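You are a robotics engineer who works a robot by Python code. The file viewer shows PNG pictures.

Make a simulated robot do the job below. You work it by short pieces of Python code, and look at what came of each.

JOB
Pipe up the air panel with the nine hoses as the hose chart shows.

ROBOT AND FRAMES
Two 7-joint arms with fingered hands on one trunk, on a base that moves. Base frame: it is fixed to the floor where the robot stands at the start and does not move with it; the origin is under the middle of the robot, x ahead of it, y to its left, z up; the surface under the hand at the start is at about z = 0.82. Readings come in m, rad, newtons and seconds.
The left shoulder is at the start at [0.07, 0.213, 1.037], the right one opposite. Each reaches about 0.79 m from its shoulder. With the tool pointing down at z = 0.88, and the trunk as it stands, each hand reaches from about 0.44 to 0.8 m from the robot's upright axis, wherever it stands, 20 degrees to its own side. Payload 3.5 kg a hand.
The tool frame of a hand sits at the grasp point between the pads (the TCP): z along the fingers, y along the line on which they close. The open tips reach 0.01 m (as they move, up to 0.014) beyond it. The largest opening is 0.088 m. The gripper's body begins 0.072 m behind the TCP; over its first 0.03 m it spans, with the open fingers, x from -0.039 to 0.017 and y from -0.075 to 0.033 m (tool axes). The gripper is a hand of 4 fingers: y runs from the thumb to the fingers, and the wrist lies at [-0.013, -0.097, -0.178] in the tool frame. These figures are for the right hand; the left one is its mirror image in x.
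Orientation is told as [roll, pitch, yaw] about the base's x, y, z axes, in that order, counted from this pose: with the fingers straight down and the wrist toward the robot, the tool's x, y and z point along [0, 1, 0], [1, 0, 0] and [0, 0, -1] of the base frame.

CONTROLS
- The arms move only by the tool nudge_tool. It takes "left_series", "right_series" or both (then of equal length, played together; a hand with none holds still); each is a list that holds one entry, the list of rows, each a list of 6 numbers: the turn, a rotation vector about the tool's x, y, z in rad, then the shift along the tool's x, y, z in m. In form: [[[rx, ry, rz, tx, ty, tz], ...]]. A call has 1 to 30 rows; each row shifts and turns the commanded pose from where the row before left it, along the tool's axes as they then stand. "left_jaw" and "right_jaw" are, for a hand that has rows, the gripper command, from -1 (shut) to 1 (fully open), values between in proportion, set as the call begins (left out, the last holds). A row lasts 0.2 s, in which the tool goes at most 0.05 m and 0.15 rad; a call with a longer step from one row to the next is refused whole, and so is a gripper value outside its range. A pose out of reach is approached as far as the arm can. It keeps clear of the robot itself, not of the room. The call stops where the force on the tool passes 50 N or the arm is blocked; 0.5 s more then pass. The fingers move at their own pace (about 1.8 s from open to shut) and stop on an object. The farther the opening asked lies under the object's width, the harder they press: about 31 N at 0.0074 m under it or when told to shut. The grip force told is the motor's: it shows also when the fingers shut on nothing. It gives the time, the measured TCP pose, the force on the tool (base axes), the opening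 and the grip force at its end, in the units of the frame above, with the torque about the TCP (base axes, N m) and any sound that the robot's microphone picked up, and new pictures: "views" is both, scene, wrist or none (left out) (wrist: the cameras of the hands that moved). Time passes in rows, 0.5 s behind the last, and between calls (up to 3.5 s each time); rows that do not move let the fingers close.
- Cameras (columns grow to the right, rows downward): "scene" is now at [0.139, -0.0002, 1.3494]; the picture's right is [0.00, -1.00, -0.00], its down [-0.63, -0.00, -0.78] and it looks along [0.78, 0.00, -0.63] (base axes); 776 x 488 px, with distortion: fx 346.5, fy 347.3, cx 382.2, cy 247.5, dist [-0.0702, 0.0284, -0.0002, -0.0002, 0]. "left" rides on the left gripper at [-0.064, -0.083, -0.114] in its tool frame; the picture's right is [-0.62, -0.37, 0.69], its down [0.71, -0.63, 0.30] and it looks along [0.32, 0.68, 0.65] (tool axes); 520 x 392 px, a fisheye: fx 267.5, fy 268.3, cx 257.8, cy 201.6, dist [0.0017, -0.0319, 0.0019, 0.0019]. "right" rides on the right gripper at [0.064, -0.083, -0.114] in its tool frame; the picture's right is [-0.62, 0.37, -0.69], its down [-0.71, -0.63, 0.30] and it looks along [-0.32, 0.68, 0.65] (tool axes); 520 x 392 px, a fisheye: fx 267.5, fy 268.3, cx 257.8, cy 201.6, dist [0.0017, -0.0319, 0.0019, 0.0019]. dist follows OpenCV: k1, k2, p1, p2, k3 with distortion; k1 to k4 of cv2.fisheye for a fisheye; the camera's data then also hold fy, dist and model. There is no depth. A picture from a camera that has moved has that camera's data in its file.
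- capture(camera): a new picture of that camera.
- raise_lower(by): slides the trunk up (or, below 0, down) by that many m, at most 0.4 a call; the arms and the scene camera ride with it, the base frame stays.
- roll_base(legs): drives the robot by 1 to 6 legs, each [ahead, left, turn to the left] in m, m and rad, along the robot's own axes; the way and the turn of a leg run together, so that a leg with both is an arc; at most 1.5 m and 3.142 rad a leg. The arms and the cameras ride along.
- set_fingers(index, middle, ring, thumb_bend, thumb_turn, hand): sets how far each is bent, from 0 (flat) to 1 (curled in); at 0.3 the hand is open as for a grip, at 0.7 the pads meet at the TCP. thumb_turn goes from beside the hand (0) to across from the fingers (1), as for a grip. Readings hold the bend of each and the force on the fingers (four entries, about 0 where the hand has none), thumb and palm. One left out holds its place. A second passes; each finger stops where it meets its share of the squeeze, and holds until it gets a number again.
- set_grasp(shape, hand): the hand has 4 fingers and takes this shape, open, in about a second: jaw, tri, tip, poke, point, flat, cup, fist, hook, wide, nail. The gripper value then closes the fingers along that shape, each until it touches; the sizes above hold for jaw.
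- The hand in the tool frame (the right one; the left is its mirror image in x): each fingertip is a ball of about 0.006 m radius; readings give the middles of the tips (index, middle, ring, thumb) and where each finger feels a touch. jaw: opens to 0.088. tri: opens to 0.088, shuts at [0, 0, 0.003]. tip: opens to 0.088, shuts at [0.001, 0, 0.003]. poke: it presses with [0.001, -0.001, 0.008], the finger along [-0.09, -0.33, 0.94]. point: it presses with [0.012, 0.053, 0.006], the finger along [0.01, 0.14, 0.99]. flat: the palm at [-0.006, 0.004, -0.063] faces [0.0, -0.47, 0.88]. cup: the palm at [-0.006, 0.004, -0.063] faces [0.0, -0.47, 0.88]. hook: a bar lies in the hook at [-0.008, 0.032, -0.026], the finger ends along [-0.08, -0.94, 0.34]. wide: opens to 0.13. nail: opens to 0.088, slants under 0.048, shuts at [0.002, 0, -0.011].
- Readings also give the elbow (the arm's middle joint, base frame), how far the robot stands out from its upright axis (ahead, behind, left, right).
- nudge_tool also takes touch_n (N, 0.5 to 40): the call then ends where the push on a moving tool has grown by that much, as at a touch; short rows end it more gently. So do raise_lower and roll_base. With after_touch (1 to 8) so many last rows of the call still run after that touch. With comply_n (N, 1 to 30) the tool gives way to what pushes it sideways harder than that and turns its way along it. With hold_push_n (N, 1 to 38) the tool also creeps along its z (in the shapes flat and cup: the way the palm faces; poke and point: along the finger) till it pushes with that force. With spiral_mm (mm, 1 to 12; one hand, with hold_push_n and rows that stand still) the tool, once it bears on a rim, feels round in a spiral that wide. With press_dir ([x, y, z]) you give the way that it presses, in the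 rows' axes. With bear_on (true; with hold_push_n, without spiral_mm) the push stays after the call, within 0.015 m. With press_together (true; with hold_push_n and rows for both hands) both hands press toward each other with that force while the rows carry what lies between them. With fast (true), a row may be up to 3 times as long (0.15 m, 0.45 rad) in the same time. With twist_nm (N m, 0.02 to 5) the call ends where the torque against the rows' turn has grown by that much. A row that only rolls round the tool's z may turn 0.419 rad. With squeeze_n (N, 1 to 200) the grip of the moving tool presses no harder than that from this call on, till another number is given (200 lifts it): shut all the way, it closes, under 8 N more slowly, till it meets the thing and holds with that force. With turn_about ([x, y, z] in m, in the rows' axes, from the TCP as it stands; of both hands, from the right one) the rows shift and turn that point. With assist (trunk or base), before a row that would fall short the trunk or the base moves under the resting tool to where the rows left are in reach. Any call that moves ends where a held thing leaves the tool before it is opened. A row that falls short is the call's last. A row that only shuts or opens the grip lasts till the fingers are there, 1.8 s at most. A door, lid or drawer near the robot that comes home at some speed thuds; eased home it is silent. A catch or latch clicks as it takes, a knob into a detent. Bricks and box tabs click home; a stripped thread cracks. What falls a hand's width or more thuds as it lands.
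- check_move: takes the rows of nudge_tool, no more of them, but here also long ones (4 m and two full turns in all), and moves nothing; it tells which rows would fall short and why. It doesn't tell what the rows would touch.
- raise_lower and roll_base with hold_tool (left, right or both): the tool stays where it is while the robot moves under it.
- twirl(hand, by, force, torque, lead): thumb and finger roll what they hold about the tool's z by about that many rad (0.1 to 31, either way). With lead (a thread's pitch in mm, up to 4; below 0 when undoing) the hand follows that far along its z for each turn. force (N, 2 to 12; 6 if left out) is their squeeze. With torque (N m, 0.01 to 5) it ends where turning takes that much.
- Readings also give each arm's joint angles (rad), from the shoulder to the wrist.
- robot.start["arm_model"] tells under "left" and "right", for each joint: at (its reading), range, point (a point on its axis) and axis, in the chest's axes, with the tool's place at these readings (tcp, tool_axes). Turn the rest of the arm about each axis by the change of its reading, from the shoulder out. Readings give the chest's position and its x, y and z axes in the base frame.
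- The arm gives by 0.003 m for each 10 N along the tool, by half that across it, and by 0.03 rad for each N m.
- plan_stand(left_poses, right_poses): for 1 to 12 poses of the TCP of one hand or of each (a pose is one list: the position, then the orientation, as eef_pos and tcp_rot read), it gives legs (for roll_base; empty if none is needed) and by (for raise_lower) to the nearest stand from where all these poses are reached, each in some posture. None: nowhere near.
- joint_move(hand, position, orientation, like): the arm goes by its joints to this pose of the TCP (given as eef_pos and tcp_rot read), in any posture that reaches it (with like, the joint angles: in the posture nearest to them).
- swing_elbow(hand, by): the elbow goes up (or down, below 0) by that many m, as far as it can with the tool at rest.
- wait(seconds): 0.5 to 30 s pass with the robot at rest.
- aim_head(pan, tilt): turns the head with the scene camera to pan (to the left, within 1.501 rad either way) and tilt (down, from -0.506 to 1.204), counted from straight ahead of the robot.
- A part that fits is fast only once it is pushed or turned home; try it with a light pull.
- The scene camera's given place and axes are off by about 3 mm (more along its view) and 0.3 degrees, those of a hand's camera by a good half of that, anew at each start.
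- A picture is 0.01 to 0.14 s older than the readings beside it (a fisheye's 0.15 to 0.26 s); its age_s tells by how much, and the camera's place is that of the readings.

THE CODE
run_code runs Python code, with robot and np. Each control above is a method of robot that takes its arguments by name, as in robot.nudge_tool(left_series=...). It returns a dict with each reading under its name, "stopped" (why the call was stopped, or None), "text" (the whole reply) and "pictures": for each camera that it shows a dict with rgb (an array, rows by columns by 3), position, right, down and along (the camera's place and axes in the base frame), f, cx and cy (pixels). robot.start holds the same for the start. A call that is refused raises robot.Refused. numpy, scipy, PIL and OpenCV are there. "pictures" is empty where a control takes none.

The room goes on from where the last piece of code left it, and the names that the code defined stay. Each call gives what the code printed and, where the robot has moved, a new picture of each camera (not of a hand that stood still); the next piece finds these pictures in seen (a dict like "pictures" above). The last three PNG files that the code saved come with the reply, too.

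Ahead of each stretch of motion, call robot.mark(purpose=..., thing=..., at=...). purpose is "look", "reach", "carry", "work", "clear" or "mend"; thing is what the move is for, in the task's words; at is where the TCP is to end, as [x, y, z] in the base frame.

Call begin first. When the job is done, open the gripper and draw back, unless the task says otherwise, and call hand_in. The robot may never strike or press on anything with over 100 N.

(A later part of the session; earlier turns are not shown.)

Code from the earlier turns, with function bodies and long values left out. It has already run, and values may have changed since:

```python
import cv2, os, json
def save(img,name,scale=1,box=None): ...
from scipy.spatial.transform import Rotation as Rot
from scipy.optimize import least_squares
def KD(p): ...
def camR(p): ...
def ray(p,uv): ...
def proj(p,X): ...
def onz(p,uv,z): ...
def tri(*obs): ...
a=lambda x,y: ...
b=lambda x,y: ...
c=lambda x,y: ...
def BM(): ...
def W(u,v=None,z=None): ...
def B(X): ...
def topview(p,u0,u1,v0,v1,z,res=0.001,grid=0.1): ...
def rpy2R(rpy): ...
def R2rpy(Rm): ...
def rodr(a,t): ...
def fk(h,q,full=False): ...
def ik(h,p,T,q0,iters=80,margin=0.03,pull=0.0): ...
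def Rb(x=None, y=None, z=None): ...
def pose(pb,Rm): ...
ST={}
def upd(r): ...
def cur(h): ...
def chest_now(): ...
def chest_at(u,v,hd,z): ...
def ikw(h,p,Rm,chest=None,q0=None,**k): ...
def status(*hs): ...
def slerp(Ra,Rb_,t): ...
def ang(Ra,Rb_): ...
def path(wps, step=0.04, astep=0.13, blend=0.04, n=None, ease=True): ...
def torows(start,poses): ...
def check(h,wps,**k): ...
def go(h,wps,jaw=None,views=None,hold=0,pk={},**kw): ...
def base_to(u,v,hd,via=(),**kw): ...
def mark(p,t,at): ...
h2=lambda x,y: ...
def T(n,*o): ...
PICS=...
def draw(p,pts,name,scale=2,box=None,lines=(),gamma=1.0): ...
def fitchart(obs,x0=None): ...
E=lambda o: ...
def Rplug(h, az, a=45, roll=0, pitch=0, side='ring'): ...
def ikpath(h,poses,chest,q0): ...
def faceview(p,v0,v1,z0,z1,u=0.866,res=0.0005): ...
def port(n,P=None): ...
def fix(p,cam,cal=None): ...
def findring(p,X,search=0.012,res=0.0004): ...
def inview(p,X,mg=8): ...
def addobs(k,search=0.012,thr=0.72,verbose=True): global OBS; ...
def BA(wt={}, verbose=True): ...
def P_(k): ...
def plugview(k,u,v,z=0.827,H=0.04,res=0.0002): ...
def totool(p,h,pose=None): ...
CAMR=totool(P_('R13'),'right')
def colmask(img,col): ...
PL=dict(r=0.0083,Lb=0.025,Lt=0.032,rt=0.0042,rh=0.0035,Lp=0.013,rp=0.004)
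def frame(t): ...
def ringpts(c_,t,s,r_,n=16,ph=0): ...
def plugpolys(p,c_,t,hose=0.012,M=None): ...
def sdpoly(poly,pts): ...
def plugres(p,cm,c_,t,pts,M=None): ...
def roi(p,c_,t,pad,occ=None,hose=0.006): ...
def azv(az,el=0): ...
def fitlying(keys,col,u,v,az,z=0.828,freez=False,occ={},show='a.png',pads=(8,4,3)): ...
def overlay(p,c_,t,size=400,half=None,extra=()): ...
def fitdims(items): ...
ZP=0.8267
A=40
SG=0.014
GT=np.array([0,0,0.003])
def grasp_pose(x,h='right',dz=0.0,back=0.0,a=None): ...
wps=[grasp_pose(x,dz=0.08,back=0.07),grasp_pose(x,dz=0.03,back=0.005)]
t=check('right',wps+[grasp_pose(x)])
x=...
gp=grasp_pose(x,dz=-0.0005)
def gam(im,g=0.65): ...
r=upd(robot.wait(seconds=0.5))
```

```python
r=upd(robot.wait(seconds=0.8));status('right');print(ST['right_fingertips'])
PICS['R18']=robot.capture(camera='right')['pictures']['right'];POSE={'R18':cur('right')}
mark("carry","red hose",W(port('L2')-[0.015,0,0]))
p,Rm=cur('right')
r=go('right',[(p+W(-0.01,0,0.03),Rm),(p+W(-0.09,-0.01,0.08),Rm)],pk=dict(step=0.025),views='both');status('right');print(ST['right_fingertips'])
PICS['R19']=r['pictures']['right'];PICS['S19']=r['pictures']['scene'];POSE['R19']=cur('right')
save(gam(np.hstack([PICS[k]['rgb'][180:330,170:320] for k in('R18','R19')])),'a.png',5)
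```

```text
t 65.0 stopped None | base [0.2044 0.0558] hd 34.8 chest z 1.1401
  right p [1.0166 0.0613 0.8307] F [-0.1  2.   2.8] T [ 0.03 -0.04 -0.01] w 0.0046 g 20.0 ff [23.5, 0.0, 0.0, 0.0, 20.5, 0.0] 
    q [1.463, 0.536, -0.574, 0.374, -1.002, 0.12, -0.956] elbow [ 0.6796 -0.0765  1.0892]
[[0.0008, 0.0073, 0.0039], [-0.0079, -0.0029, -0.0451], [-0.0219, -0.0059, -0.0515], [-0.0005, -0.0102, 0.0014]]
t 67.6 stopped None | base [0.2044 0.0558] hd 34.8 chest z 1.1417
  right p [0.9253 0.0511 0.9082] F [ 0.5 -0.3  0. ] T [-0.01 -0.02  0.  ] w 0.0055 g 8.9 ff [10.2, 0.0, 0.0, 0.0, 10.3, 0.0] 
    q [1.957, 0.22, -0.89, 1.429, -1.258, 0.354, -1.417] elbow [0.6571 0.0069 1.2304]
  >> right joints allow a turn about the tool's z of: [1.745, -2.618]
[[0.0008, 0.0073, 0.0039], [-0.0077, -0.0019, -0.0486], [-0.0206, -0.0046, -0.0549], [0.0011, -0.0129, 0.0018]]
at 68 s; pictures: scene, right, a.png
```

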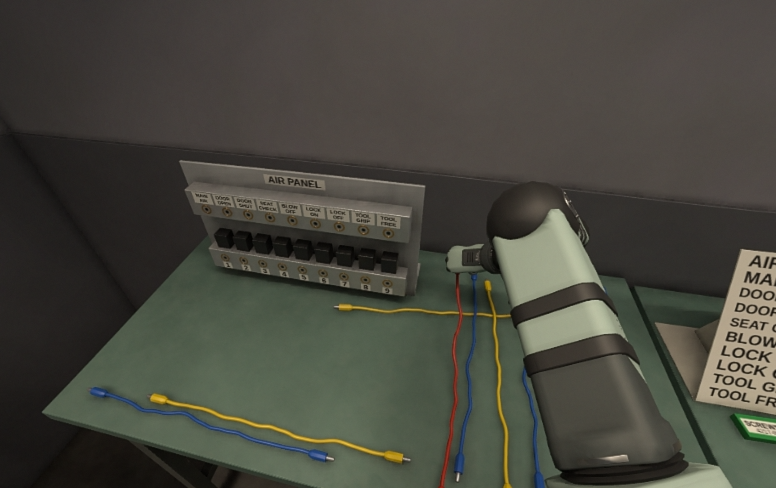

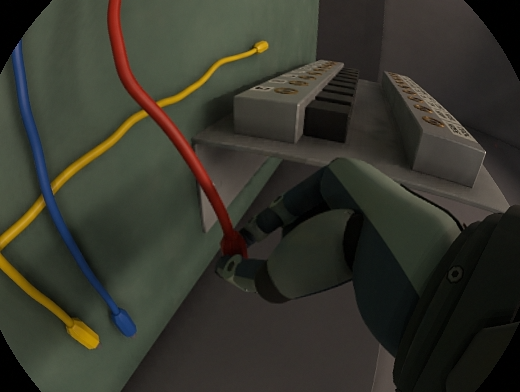

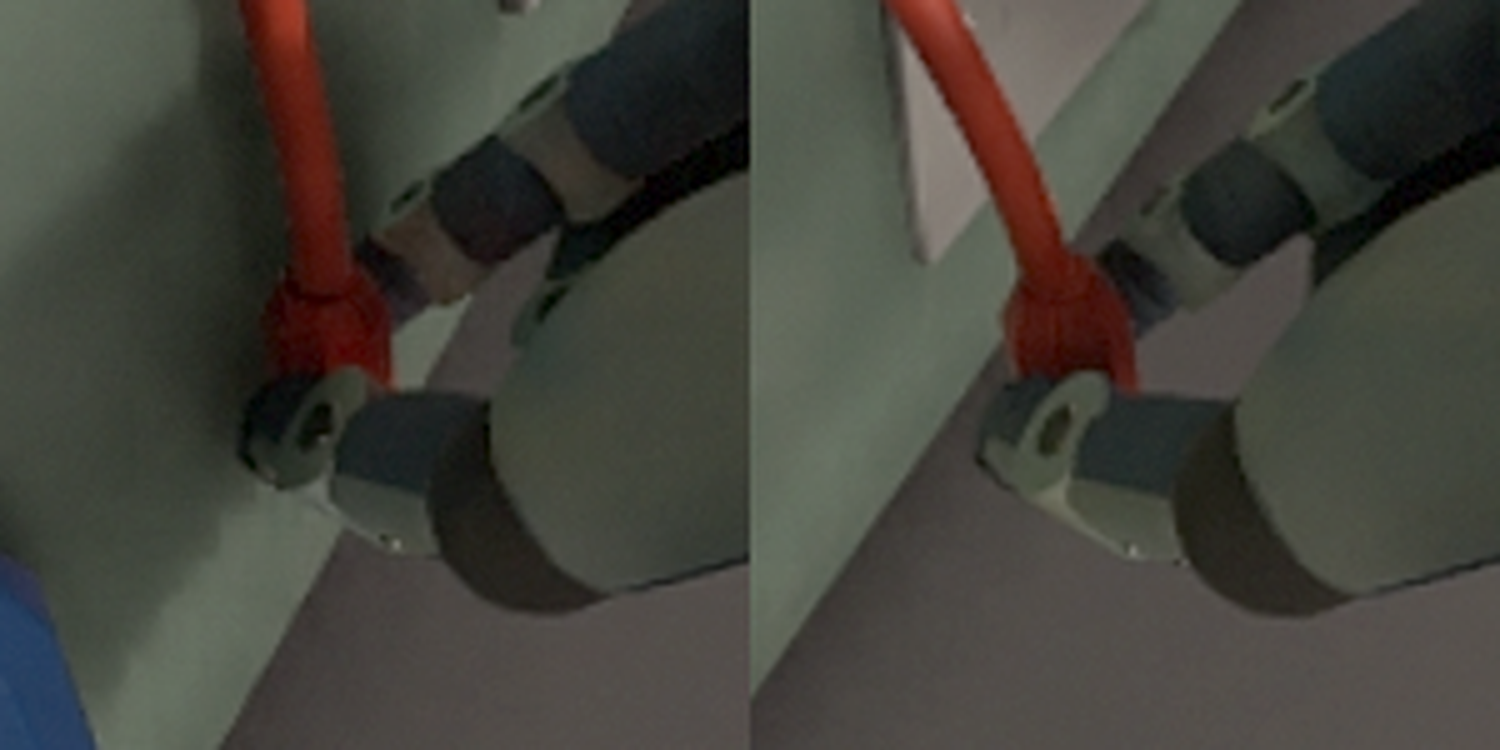

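```python
def tdir(pitch,yaw,a=None):
    a=np.radians((a or A)+pitch);y=np.radians(yaw)   # pitch>0: tip lower than nominal
    return np.array([-np.cos(a)*np.cos(y),np.sin(y),np.sin(a)*np.cos(y)])
def inhand(k,col,tips=None,sg=None,row=254,show='a.png',x0=None,quiet=False):
    p=dict(CAMR);p['rgb']=PICS[k]['rgb'];cm=colmask(p['rgb'],col)
    tips=np.array(tips if tips is not None else ST['right_fingertips']);mid=(tips[0]+tips[3])/2;sg=sg or SG
    occ=np.zeros(cm.shape,np.uint8);occ[row:]=1
    def geo(x):
        t=tdir(x[0],x[1]);w=np.cross([0,1.,0],t);w/=np.linalg.norm(w)
        return mid+np.array([0,x[2],0])+w*x[3]+t*x[4],t
    x=np.array(x0 if x0 is not None else [0,0,0,0,sg],float)
    def model(x,pts):
        c_,t=geo(x);b_,h_,_=plugpolys(p,c_,t,hose=0.03);sd=np.minimum(sdpoly(b_,pts),sdpoly(h_,pts))
        return 1/(1+np.exp(np.clip(sd/0.45,-30,30)))-cm[pts[:,1].astype(int),pts[:,0].astype(int)]
    for pad in(7,4,3):
        pts=roi(p,*geo(x),pad,occ,hose=0.003)
        f=lambda x:np.r_[model(x,pts)/0.4,x[0]/10,x[1]/3,x[2]/0.0007,x[3]/0.002,(x[4]-sg)/0.0015]
        x=least_squares(f,x,x_scale=[3,3,.001,.001,.001]).x
    c_,t=geo(x)
    if not quiet: print('pitch %.1f yaw %.1f dy %.1f dw %.1f s %.1f'%(x[0],x[1],*(x[2:]*1000)),'face',c_,'tip',c_+t*PL['Lp'])
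    im=overlay(p,c_,t,size=600,half=40)
    if show: save(im,show)
    return c_,t,im
c1,t1,i1=inhand('R18','R',tips=[[0.0008,0.0073,0.0039],0*GT,0*GT,[-0.0005,-0.0102,0.0014]],row=253)
c2,t2,i2=inhand('R19','R',row=253);save(np.hstack([i1,i2]),'a.png')
tp,tR=POSE['R18'];print('on table',B(tp+tR@c1),B(tR@t1),x)
for ch in[(0.2,0.52,15,1.14),(0.18,0.52,30,1.14),(0.15,0.5,35,1.14),(0.15,0.55,25,1.1)]:
    print(ch)
    for pb,az in[((0.85,0.6,0.89),0),((0.85,0.45,0.89),0),((0.85,0.6,1.03),0),((0.545,0.59,0.83),90),((0.52,0.71,0.83),90),((0.6,0.15,0.83),-120)]:
        q,e,el=ikw('right',W(pb),Rplug('right',az,A),chest_at(*ch),[2.2,0.16,0,1.7,-0.44,0.3,-1.6-az/90],iters=200,pull=0.03);print('  ',pb,az,np.round(q,2),round(e,4))
```

```text
pitch -0.4 yaw -3.6 dy 0.8 dw 2.5 s 15.5 face [-0.0102 -0.0016  0.0144] tip [-0.0202 -0.0024  0.0227]
pitch -6.5 yaw 0.3 dy 1.9 dw 2.3 s 16.6 face [-0.0116 -0.0008  0.0139] tip [-0.0224 -0.0007  0.0211]
on table [1.0338 0.0618 0.8262] [0.9984 0.0559 0.0061] [1.0336 0.0605 6.6268 0.8266]
(0.2, 0.52, 15, 1.14)
   (0.85, 0.6, 0.89) 0 [ 2.05  0.07  0.18  1.49 -0.32  0.18 -1.54] 0.0
   (0.85, 0.45, 0.89) 0 [ 2.13  0.32 -0.12  1.63 -0.64  0.12 -1.78] 0.0
   (0.85, 0.6, 1.03) 0 [ 2.39  0.08  0.2   1.55 -0.26 -0.06 -1.41] 0.0
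   (0.545, 0.59, 0.83) 90 [ 1.99  0.05  0.09  1.84 -0.77 -0.58 -2.81] 0.0
   (0.52, 0.71, 0.83) 90 [ 1.9  -0.13  0.36  1.64 -0.66 -0.51 -2.57] 0.0
   (0.6, 0.15, 0.83) -120 [ 1.97 -0.03 -0.25  2.25  0.71  0.33  0.7 ] 0.0
(0.18, 0.52, 30, 1.14)
   (0.85, 0.6, 0.89) 0 [ 2.16  0.3  -0.08  1.67 -0.44  0.27 -1.58] 0.0
   (0.85, 0.45, 0.89) 0 [ 2.26  0.56 -0.42  1.74 -0.76  0.14 -1.87] 0.0
   (0.85, 0.6, 1.03) 0 [ 2.53  0.27 -0.12  1.73 -0.35  0.01 -1.46] 0.0
   (0.545, 0.59, 0.83) 90 [ 2.04  0.27 -0.16  2.   -0.83 -0.52 -2.93] 0.0
   (0.52, 0.71, 0.83) 90 [ 1.97  0.1   0.16  1.83 -0.73 -0.4  -2.65] 0.0
   (0.6, 0.15, 0.83) -120 [ 1.89  0.18 -0.53  2.31  0.52  0.47  0.71] 0.0
(0.15, 0.5, 35, 1.14)
   (0.85, 0.6, 0.89) 0 [ 2.14  0.36 -0.14  1.57 -0.45  0.23 -1.54] 0.0
   (0.85, 0.45, 0.89) 0 [ 2.25  0.62 -0.46  1.65 -0.75  0.11 -1.81] 0.0
   (0.85, 0.6, 1.03) 0 [ 2.5   0.31 -0.19  1.64 -0.37 -0.03 -1.43] 0.0
   (0.545, 0.59, 0.83) 90 [ 2.04  0.34 -0.2   1.92 -0.87 -0.56 -2.87] 0.0
   (0.52, 0.71, 0.83) 90 [ 1.96  0.18  0.1   1.75 -0.77 -0.45 -2.61] 0.0
   (0.6, 0.15, 0.83) -120 [ 1.9   0.24 -0.57  2.26  0.49  0.41  0.68] 0.0
(0.15, 0.55, 25, 1.1)
   (0.85, 0.6, 0.89) 0 [ 2.18  0.28 -0.06  1.51 -0.45  0.08 -1.54] 0.0
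   (0.85, 0.45, 0.89) 0 [ 2.27  0.53 -0.35  1.55 -0.72 -0.05 -1.76] 0.0
   (0.85, 0.6, 1.03) 0 [ 2.49  0.26 -0.07  1.51 -0.39 -0.19 -1.42] 0.0
   (0.545, 0.59, 0.83) 90 [ 2.14  0.27 -0.16  1.91 -0.86 -0.71 -2.84] 0.0
   (0.52, 0.71, 0.83) 90 [ 2.06  0.12  0.16  1.79 -0.76 -0.57 -2.6 ] 0.0
   (0.6, 0.15, 0.83) -120 [ 2.09  0.17 -0.58  2.22  0.48  0.36  0.44] 0.0
at 68 s; pictures: a.png
```

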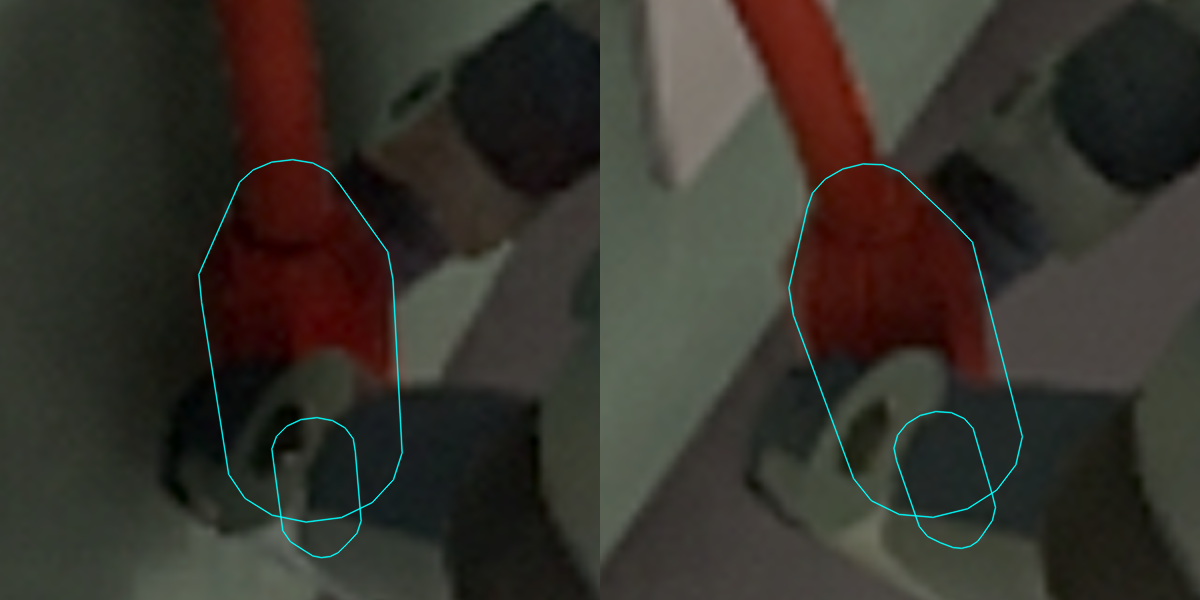

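```python
wps=[(W(0.88,0.06,0.99),Rplug('right',18,A)),(W(0.80,0.12,1.02),Rplug('right',28,A))]
t=check('right',wps)
if 'every row' in t:
    r=go('right',wps,pk=dict(step=0.03));status('right')
    r=base_to(0.185,0.50,30)
    status('right')
```

```text
check right 7 every row is in reach
right fingertips at the last pose, as now bent (base frame): [[0.809, -0.014, 1.017], [0.785, -0.032, 1.062], [0.792, -0.032, 1.076], [0.814, -0.035, 1.018]]
t 69.9 stopped None | base [0.2044 0.0558] hd 34.8 chest z 1.1387
  right p [0.802  0.1196 1.0218] F [ 0.9  0.8 -0.4] T [-0.02  0.03  0.  ] w 0.0053 g 8.5 ff [8.9, 0.0, 0.1, 0.0, 9.1, 0.1] 
    q [2.505, 0.148, -0.695, 1.908, -1.192, -0.098, -1.813] elbow [ 0.5771 -0.0196  1.363 ]
  >> right joints allow a turn about the tool's z of: [1.396, -1.396]
t 72.8 stopped None | base [0.1812 0.4969] hd 30.5 chest z 1.1387
  right p [0.7831 0.5146 1.021 ] F [-0.  -0.3  0.3] T [-0.03 -0.02  0.  ] w 0.0042 g 8.5 ff [8.9, 0.0, 0.0, 0.1, 8.9, 0.1] 
    q [2.508, 0.143, -0.696, 1.909, -1.19, -0.099, -1.813] elbow [0.5501 0.3926 1.3586]
at 73 s; pictures: scene, right, left
```

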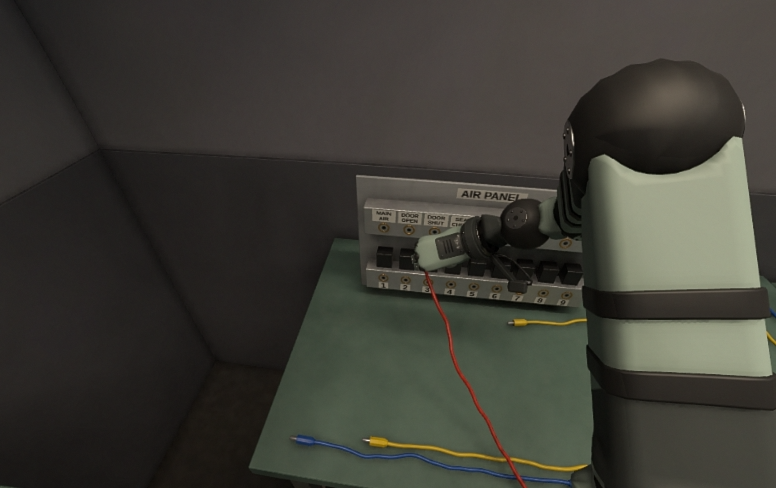

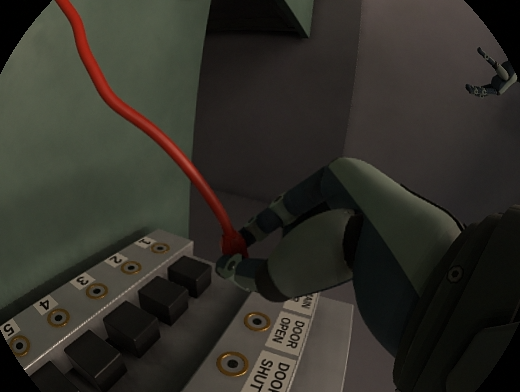

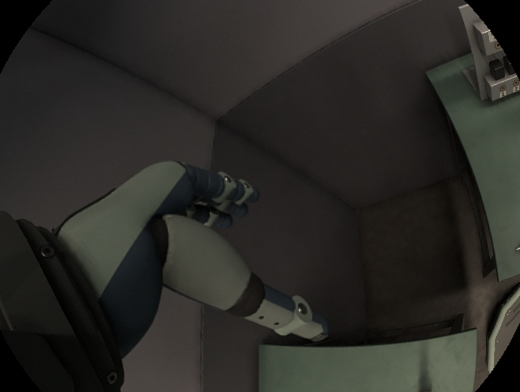

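```python
PICS['R20']=seen['right'];PICS['S20']=seen['scene'];POSE['R20']=cur('right')
addobs('R20',search=0.005);addobs('S20',search=0.005)
ct,tt,_=inhand('R20','R',row=253,show=None)
def port_pose(n,ct,tt,gap,off=(0,0),roll=0,az=0):
    Rn=Rplug('right',az,A,roll=roll);d=Rn@tt;e=W(azv(az));ax=np.cross(d,e)
    Rm=Rot.from_rotvec(ax/max(np.linalg.norm(ax),1e-9)*np.arcsin(np.linalg.norm(ax))).as_matrix()@Rn
    return W(port(n)+[-gap,off[0],off[1]])-Rm@(ct+tt*PL['Lp']),Rm
def tipnow(ct,tt,n):
    p,Rm=cur('right');d=B(Rm@tt);e=(B(p+Rm@(ct+tt*PL['Lp']))-port(n))*1000
    print('tip rel',n,np.round(e,1),'az %.1f el %.1f'%(np.degrees(np.arctan2(d[1],d[0])),np.degrees(np.arcsin(d[2]))));return e/1000
wps=[port_pose('L2',ct,tt,0.04,off=(0,0.02)),port_pose('L2',ct,tt,0.012)]
t=check('right',wps)
if 'every row' in t:
    r=go('right',wps,pk=dict(step=0.025),views='both',hold=1);status('right')
    PICS['R21']=r['pictures']['right'];PICS['S21']=r['pictures']['scene'];POSE['R21']=cur('right')
    addobs('R21',search=0.005)
    ct,tt,_=inhand('R21','R',row=253);tipnow(ct,tt,'L2')
```

```text
R20 [('L1', [1.8, -1.8]), ('L2', [1.5, -1.7]), ('L3', [1.1, -1.5]), ('L4', [0.9, -1.4]), ('U2', [1.3, -0.9]), ('U3', [1.0, -0.8])]
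S20 [('L4', [-0.0, -0.0]), ('L5', [-0.0, 0.3]), ('L6', [0.1, 0.1]), ('L8', [0.0, 0.3]), ('L9', [-0.3, 0.1]), ('U1', [0.1, 0.1]), ('U2', [0.1, -0.1]), ('U8', [-0.1, -0.1])]
pitch -7.4 yaw 1.7 dy 0.8 dw 1.7 s 15.0 face [-0.0111 -0.0002  0.0133] tip [-0.022   0.0002  0.0203]
check right 7 every row is in reach
right fingertips at the last pose, as now bent (base frame): [[0.914, 0.404, 0.89], [0.89, 0.398, 0.939], [0.898, 0.394, 0.952], [0.909, 0.384, 0.891]]
t 75.5 stopped None | base [0.1811 0.497 ] hd 30.5 chest z 1.1397
  right p [0.8272 0.5497 0.8935] F [-0.8 -0.3 -0.7] T [0.02 0.02 0.02] w 0.0047 g 8.6 ff [9.4, 0.1, 0.0, 0.0, 9.3, 0.1] 
    q [2.185, 0.049, -0.471, 1.787, -0.803, 0.318, -1.34] elbow [0.5902 0.4543 1.289 ]
  >> right joints allow a turn about the tool's z of: [1.047, -2.269]
R21 [('L3', [-0.1, 0.1])]
pitch -5.7 yaw 10.5 dy 2.1 dw 2.6 s 15.2 face [-0.0108  0.0028  0.0138] tip [-0.0214  0.0052  0.021 ]
tip rel L2 [-11.6   6.1  -1.5] az 9.1 el -1.4
at 76 s; pictures: scene, right, a.png
```

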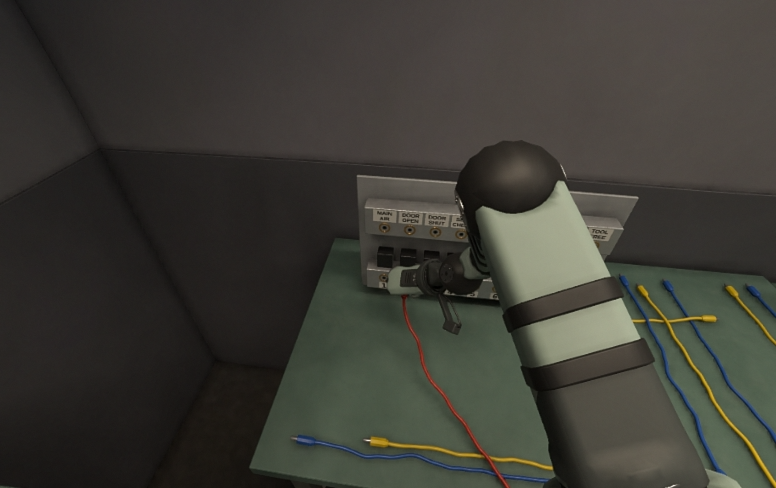

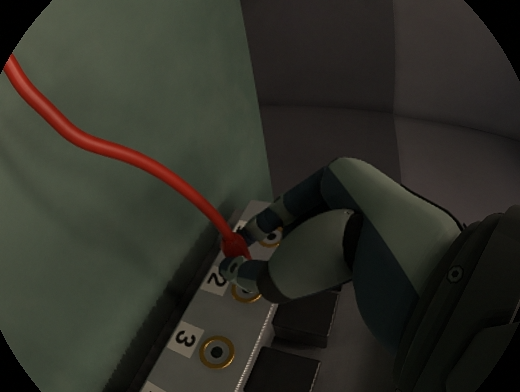

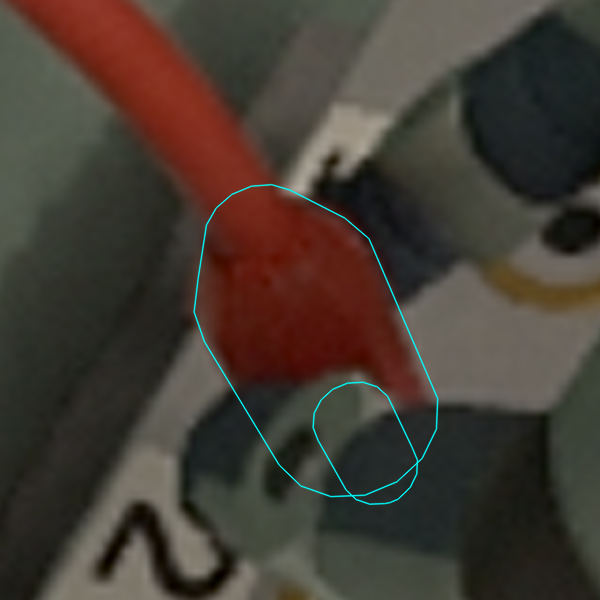

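```python
def crop(k,box=(205,210,275,280),s=8,g=0.55):
    x0,y0,x1,y1=box;return cv2.resize(gam(PICS[k]['rgb'][y0:y1,x0:x1],g),None,fx=s,fy=s,interpolation=cv2.INTER_CUBIC)
save(np.vstack([np.hstack([crop('R18'),crop('R19')]),np.hstack([crop('R20'),crop('R21')])]),'a.png')
print(ST['right_fingertips'])
```

```text
[[0.0006, 0.0081, 0.0046], [-0.0077, -0.0019, -0.0486], [-0.0206, -0.0046, -0.0549], [-0.0005, -0.0122, 0.0019]]
at 76 s; pictures: a.png
```

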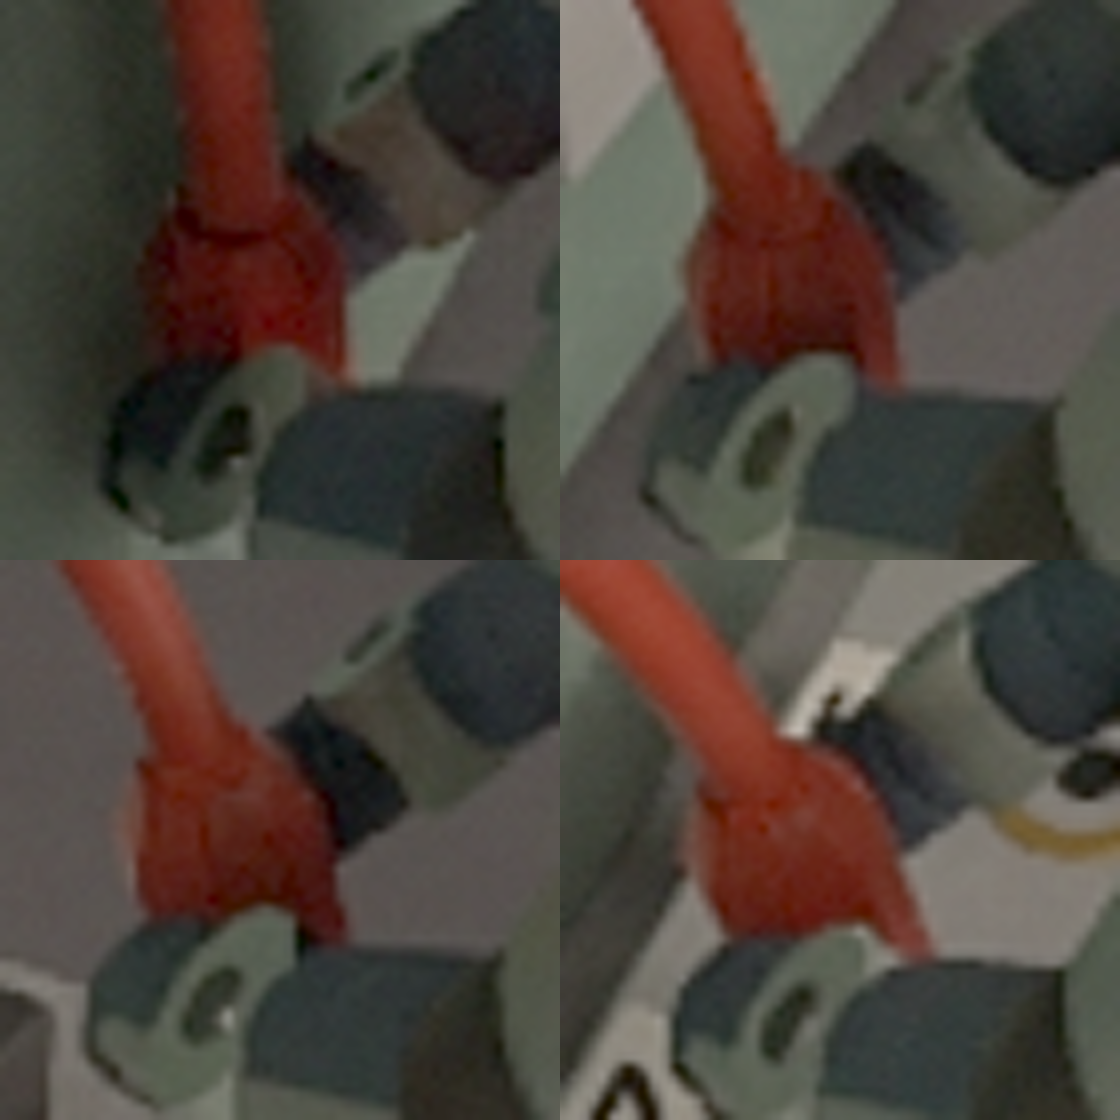

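```python
mark("work","red hose into port 2",cur('right')[0]+W(0.025,0,0))
r=upd(robot.nudge_tool(right_series=[[[0.]*6]*4],right_jaw=-1,squeeze_n=24,views='wrist'));status('right');print(ST['right_fingertips'],ST['right_bend'])
PICS['R22']=r['pictures']['right'];POSE['R22']=cur('right')
ct,tt,im=inhand('R22','R',row=254,show=None);tipnow(ct,tt,'L2')
save(np.hstack([crop('R21'),crop('R22'),im[:560,:560]]),'a.png')
```

```text
t 76.4 stopped None | base [0.1811 0.497 ] hd 30.5 chest z 1.1397
  right p [0.8274 0.5498 0.8935] F [0.2 0.1 0.5] T [ 0.02 -0.03  0.04] w 0.0058 g 11.1 ff [11.8, 0.1, 0.1, 0.1, 11.7, 0.0] 
    q [2.185, 0.049, -0.471, 1.787, -0.803, 0.318, -1.34] elbow [0.5902 0.4543 1.289 ]
  >> right joints allow a turn about the tool's z of: [1.047, -2.269]
[[0.0015, 0.0077, 0.0042], [-0.0077, -0.0019, -0.0486], [-0.0206, -0.0046, -0.0549], [-0.0005, -0.0122, 0.0019]] [0.65, 1.0, 1.0, 0.64, 1.0]
pitch -5.4 yaw 11.6 dy 2.0 dw 2.4 s 14.5 face [-0.0098  0.0027  0.0131] tip [-0.0203  0.0053  0.0203]
tip rel L2 [-12.7   6.4  -1.5] az 10.2 el -1.7
at 77 s; pictures: scene, a.png
```

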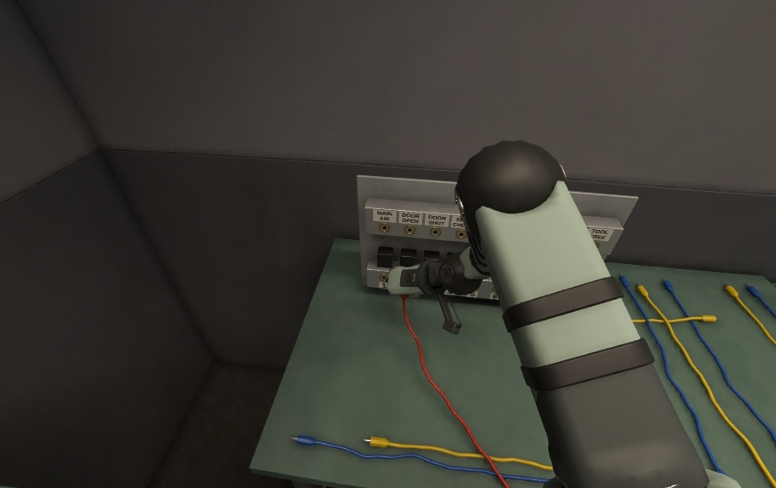

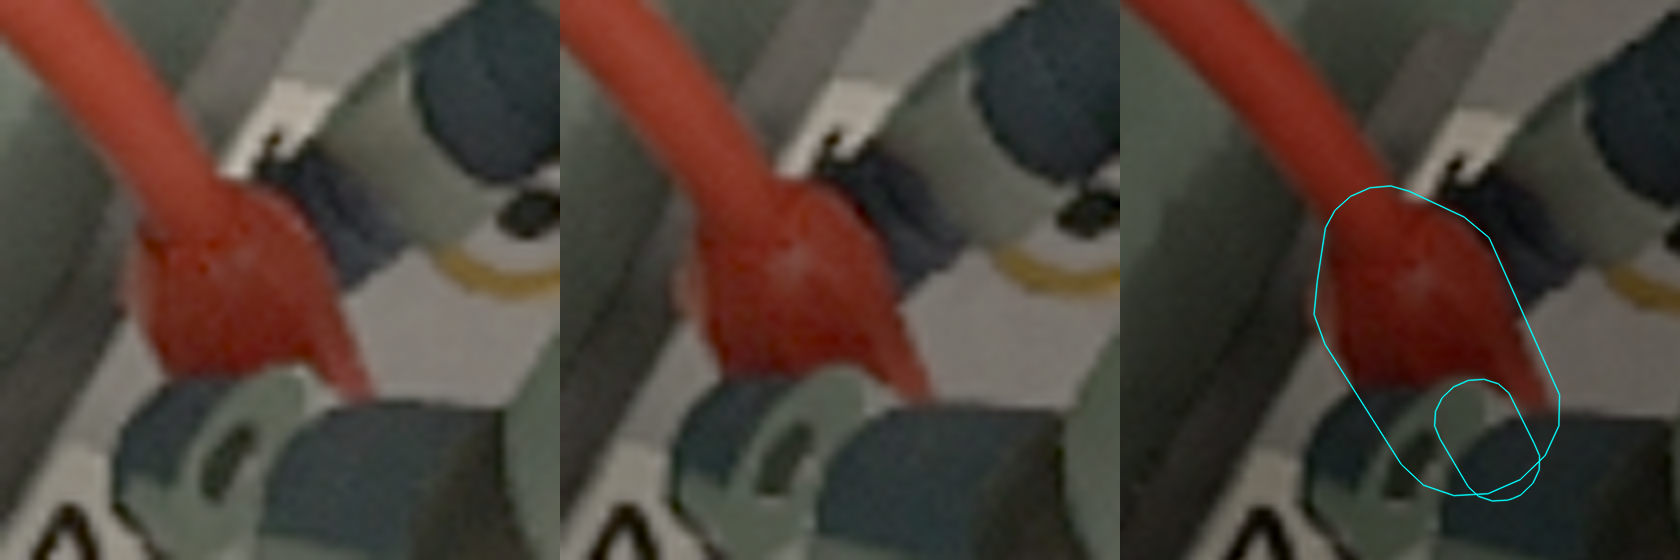

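```python
cnt=[22]
def snap(r=None,scene=False):
    cnt[0]+=1;k='R%d'%cnt[0]
    PICS[k]=r['pictures']['right'] if r is not None and 'right' in r['pictures'] else robot.capture(camera='right')['pictures']['right']
    POSE[k]=cur('right')
    if scene: PICS['S%d'%cnt[0]]=r['pictures']['scene'] if r is not None and 'scene' in r['pictures'] else robot.capture(camera='scene')['pictures']['scene']
    return k
r=go('right',[port_pose('L2',ct,tt,0.005)],pk=dict(step=0.006,astep=0.06),views='wrist',hold=1);status('right');print(ST['right_fingertips'])
k=snap(r);addobs(k,search=0.005)
ct,tt,im=inhand(k,'R',row=254,show=None);tipnow(ct,tt,'L2')
save(np.hstack([crop('R22'),crop(k),im[:560,:560]]),'a.png')
```

```text
t 79.5 stopped None | base [0.1811 0.497 ] hd 30.5 chest z 1.1397
  right p [0.8345 0.5486 0.8945] F [-0.4 -0.3 -0.2] T [-0.01  0.02  0.01] w 0.0058 g 10.6 ff [11.6, 0.1, 0.1, 0.0, 11.9, 0.0] 
    q [2.211, -0.037, -0.424, 1.838, -0.592, 0.426, -1.119] elbow [0.5751 0.4764 1.2936]
  >> right joints allow a turn about the tool's z of: [4.887, -2.967]
[[0.0015, 0.0077, 0.0042], [-0.0077, -0.0019, -0.0486], [-0.0206, -0.0046, -0.0549], [0.0002, -0.0124, 0.002]]
R23 [('L3', [-1.0, 1.5])]
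pitch -6.7 yaw 13.7 dy 2.9 dw 3.7 s 16.0 face [-0.0101  0.0043  0.0147] tip [-0.0207  0.0074  0.0216]
tip rel L2 [-3.6  1.7 -0.5] az 1.9 el 1.2
at 79 s; pictures: scene, right, a.png
```

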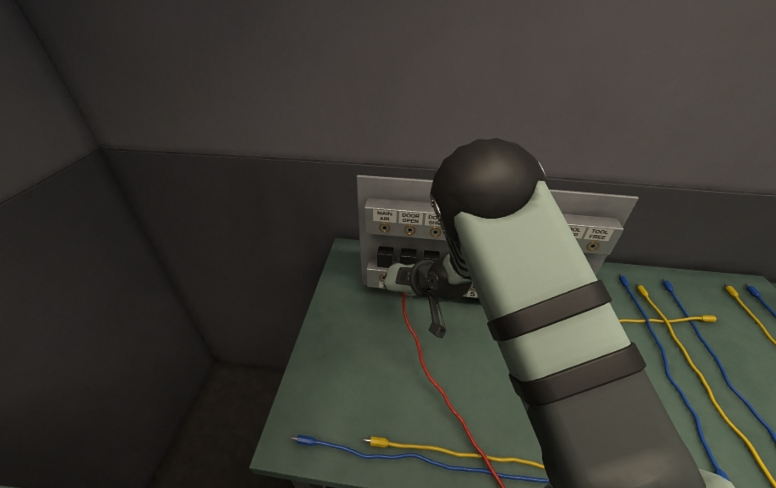

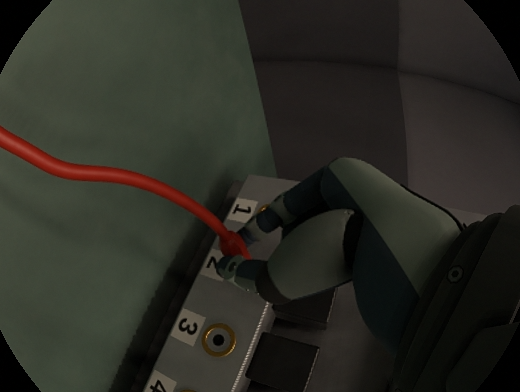

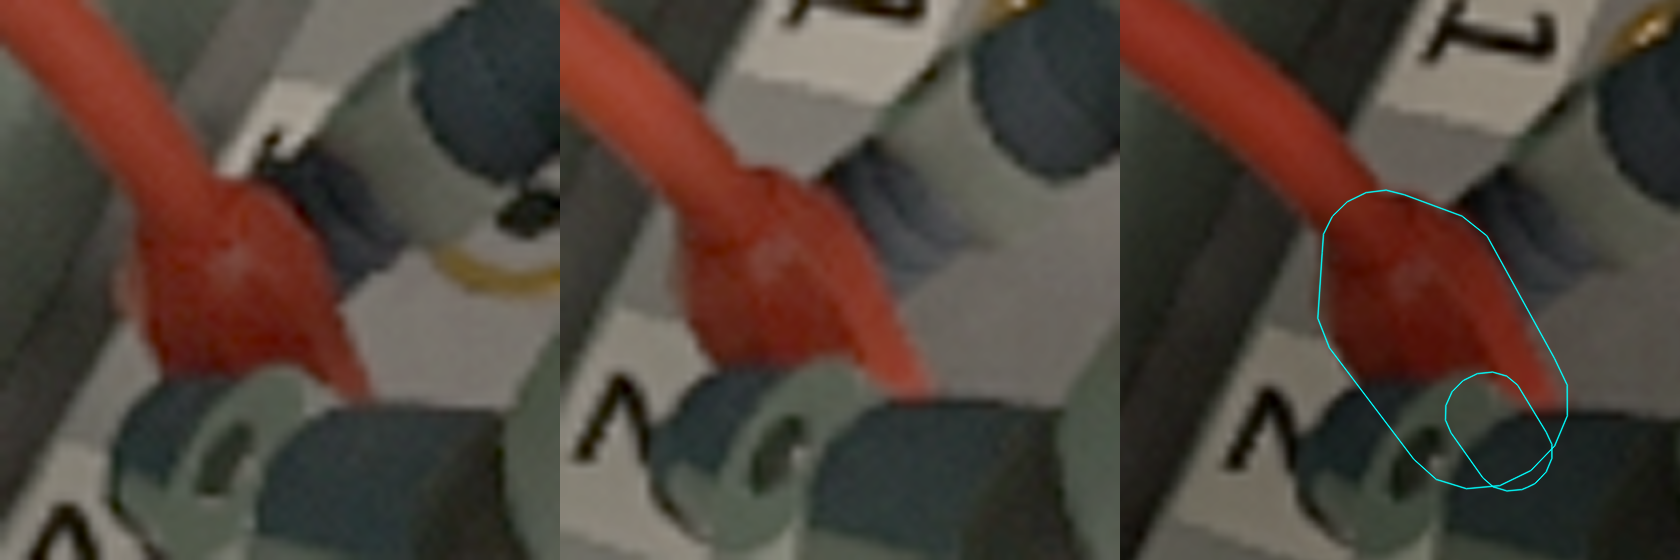

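```python
ims=[crop('R14',(0,235,90,345),6,0.8),crop('R14',(90,235,180,345),6,0.6),crop('R15',(30,282,130,392),6,0.8)]
save(np.hstack(ims),'a.png')
ims=[crop('R15',(130,270,220,380),6,0.5),crop('R19',(40,290,150,360),8,0.7)]
save(ims[0],'b.png');save(ims[1],'c.png')
```

```text
at 79 s; pictures: a.png, b.png, c.png
```

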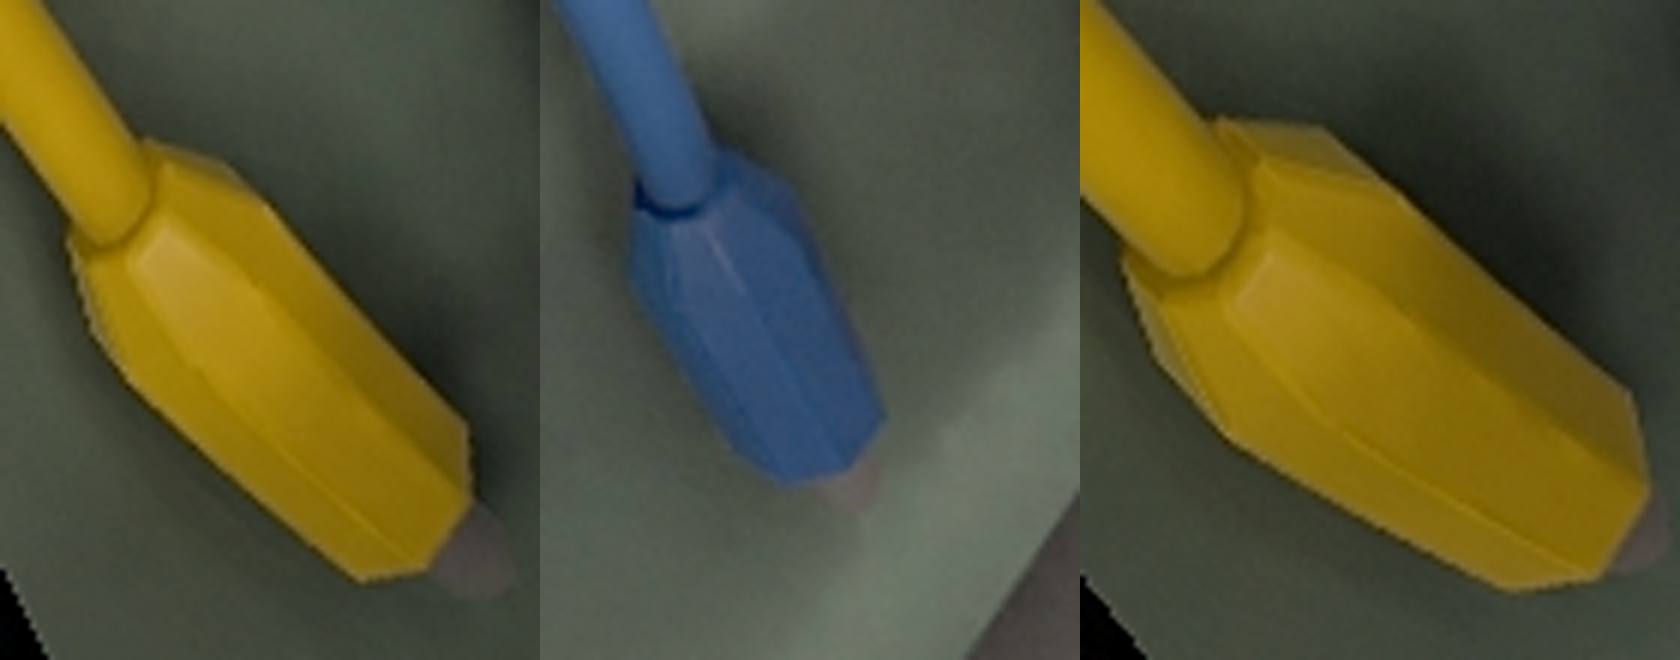

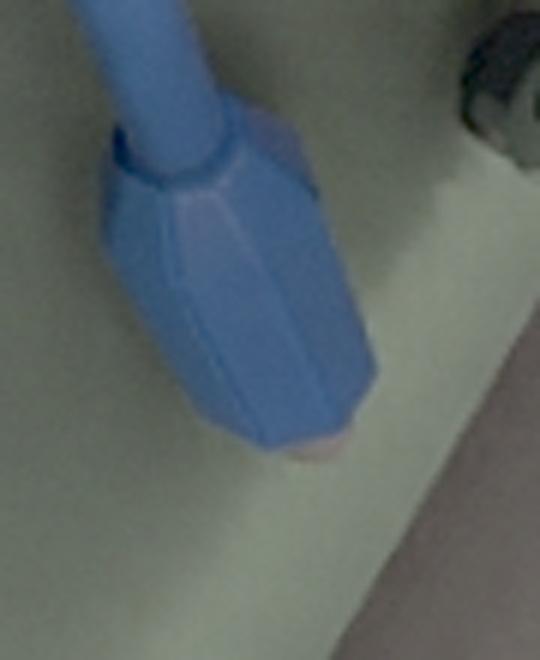

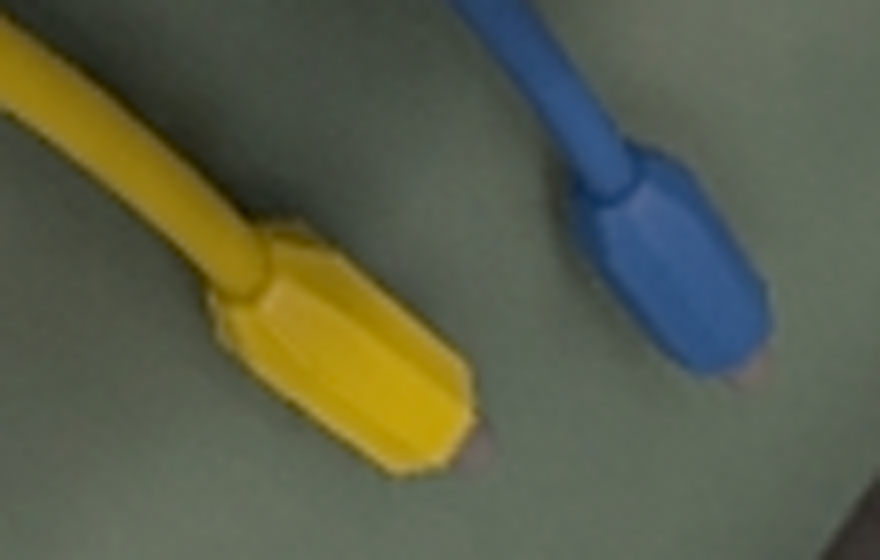

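```python
def chroma(img,col):
    f=(img.astype(np.float32)/255)**1.0*255;Rr,G,Bb=f[...,0],f[...,1],f[...,2]
    return Rr-G if col=='R' else ((Rr+G)/2-Bb if col=='Y' else Bb-Rr)
def hardmask(img,col):
    f=cv2.GaussianBlur(img.astype(np.float32),(0,0),0.6);Rr,G,Bb=f[...,0],f[...,1],f[...,2];s=Rr+G+Bb+10
    if col=='R': return (Rr-G)/s>0.2
    if col=='Y': return (np.minimum(Rr,G*1.25)-Bb)/s>0.27
    return (Bb-Rr)/s>0.2
def colmask(img,col):
    hm=hardmask(img,col).astype(np.uint8);c_=chroma(img,col);k3=np.ones((3,3),np.uint8)
    ins=cv2.erode(hm,k3).astype(np.float32);out=1-cv2.dilate(hm,k3).astype(np.float32)
    w=ins+0.01*hm;G=lambda x:cv2.GaussianBlur(x,(0,0),1.2)
    fg=G(c_*w)/(G(w)+1e-9);bg=G(c_*out)/(G(out)+1e-9)
    al=np.clip((c_-bg)/np.maximum(fg-bg,4),0,1)
    return np.where(ins>0,1,np.where(out>0,0,al)).astype(np.float32)
HX=dict(r=0.0078,Lb=0.0215,Lt=0.030,rt=0.005,rh=0.003)
def hexpts(c_,t,roll,M,up=None):
    t=t/np.linalg.norm(t);e=np.cross([0,0,1.] if up is None else up,t);e/=np.linalg.norm(e);f=np.cross(t,e)
    a_=np.radians(roll)+np.arange(6)*np.pi/3;d=np.outer(np.cos(a_),e)+np.outer(np.sin(a_),f)
    return np.vstack([c_+d*M['r'],c_-t*M['Lb']+d*M['r'],c_-t*M['Lt']+d*M['rt']])
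def hull(p,X):
    uv=proj(p,X);return uv[cv2.convexHull(uv.astype(np.float32),returnPoints=False).ravel()]
def hexpolys(p,c_,t,roll,th,M=None,hl=0.03,up=None):
    M=M or HX;e=c_-t*M['Lt']
    return hull(p,hexpts(c_,t,roll,M,up)),hull(p,np.vstack([ringpts(e,th,0,M['rh']),ringpts(e,th,-hl,M['rh'])]))
def softres(polys,cm,pts,s=0.4):
    sd=np.minimum(*[sdpoly(q,pts) for q in polys])
    return 1/(1+np.exp(np.clip(sd/s,-30,30)))-cm[pts[:,1].astype(int),pts[:,0].astype(int)]
def roi2(p,polys,pad,occ=None):
    m=np.zeros(p['rgb'].shape[:2],np.uint8)
    for q in polys: cv2.fillConvexPoly(m,np.round(q).astype(np.int32),1)
    m=cv2.dilate(m,cv2.getStructuringElement(cv2.MORPH_ELLIPSE,(2*pad+1,2*pad+1)))
    if occ is not None: m[occ>0]=0
    y,x=np.nonzero(m);return np.c_[x,y].astype(float)
def show_hex(p,c_,t,roll,th,size=450,half=None,up=None,M=None,g=0.6,extra=()):
    M=M or HX;X=hexpts(c_,t,roll,M,up);uv=proj(p,X);cen=(uv.min(0)+uv.max(0))/2
    half=half or max(20,0.75*(uv.max(0)-uv.min(0)).max());sc=size/(2*half)
    Mx=np.array([[sc,0,size/2-sc*cen[0]],[0,sc,size/2-sc*cen[1]]])
    im=cv2.warpAffine(gam(p['rgb'],g),Mx,(size,size),flags=cv2.INTER_CUBIC);ov=im.copy()
    F=lambda q:np.round((q*sc+Mx[:,2])*16).astype(np.int32)
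    tt_=t/np.linalg.norm(t);cam=np.array(p['position'])
    for i in range(6):
        j=(i+1)%6
        for q in([i,j,j+6,i+6],[i+6,j+6,j+12,i+12]):
            Q=X[q];nn=np.cross(Q[1]-Q[0],Q[3]-Q[0]);mid=Q.mean(0);rad=mid-c_-tt_*((mid-c_)@tt_)
            if nn@rad<0: nn=-nn
            if nn@(cam-mid)>0: cv2.polylines(ov,[F(uv[q])],True,(0,255,255),1,cv2.LINE_AA,4)
    pin=hull(p,np.vstack([ringpts(c_,t,0,PL['rp']),ringpts(c_,t,PL['Lp']-0.003,PL['rp']),ringpts(c_,t,PL['Lp'],0.0015)]))
    for q in [pin,hexpolys(p,c_,t,roll,th,M,0.008,up)[1]]+list(extra): cv2.polylines(ov,[F(q)],True,(255,255,255),1,cv2.LINE_AA,4)
    return cv2.addWeighted(im,0.5,ov,0.5,0)
xY=fitlying(['R14','R15','R19'],'Y',0.985,-0.03,5,z=ZP,show=None,pads=(15,8,4));xB=fitlying(['R14','R15','R19'],'B',1.012,0.003,0,z=ZP,show=None,pads=(15,8,4));print(xY,xB)
keys=['R14','R15','R19'];ps=[P_(k) for k in keys]
def unp(y):
    M=dict(r=y[0],Lb=y[1],Lt=y[2],rt=y[3],rh=y[4]);out=[]
    for j in range(2):
        q=y[6+5*j:11+5*j]
        for i in range(3): out.append((i,j,W(q[0],q[1],y[5])+y[16+3*i:19+3*i],W(azv(q[2])),W(azv(q[2]+q[3],q[4]))))
    return M,out
y=np.r_[0.0078,0.0215,0.03,0.005,0.003,ZP,xY[:3],0,0,xB[:3],0,0,np.zeros(9)]
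cms={(i,j):colmask(ps[i]['rgb'],'YB'[j]) for i in range(3) for j in range(2)}
for pad in(6,3):
    M,o=unp(y);rs={(i,j):roi2(ps[i],hexpolys(ps[i],c_,t,0,th,M,0.005),pad) for i,j,c_,t,th in o}
    def f(y):
        M,o=unp(y);return np.concatenate([softres(hexpolys(ps[i],c_,t,0,th,M),cms[i,j],rs[i,j]) for i,j,c_,t,th in o]+[y[16:]/0.0007,[(y[5]-0.82-0.866*y[0])/0.0005]])
    y=least_squares(f,y,x_scale=np.r_[[.001]*6,[.001,.001,3,3,3]*2,[.001]*9],max_nfev=30).x
print(y);M,o=unp(y)
ims=[show_hex(ps[i],c_,t,0,th,M=M) for i,j,c_,t,th in o];save(np.vstack([np.hstack(ims[:3]),np.hstack(ims[3:])]),'a.png')
```

```text
[ 0.9797 -0.0337  5.836   0.8262] [ 1.0102 -0.0022 -0.3116  0.8263]
[  0.0073   0.022    0.0295   0.0045   0.0029   0.8263   0.9805  -0.0338   5.0957  -0.5277 -12.4054   1.011   -0.0025  -0.7912  -1.1886  -1.69
   0.0005   0.0003   0.0006  -0.0004  -0.0001  -0.0006  -0.0001  -0.0002  -0.0002]
at 79 s; pictures: a.png
```

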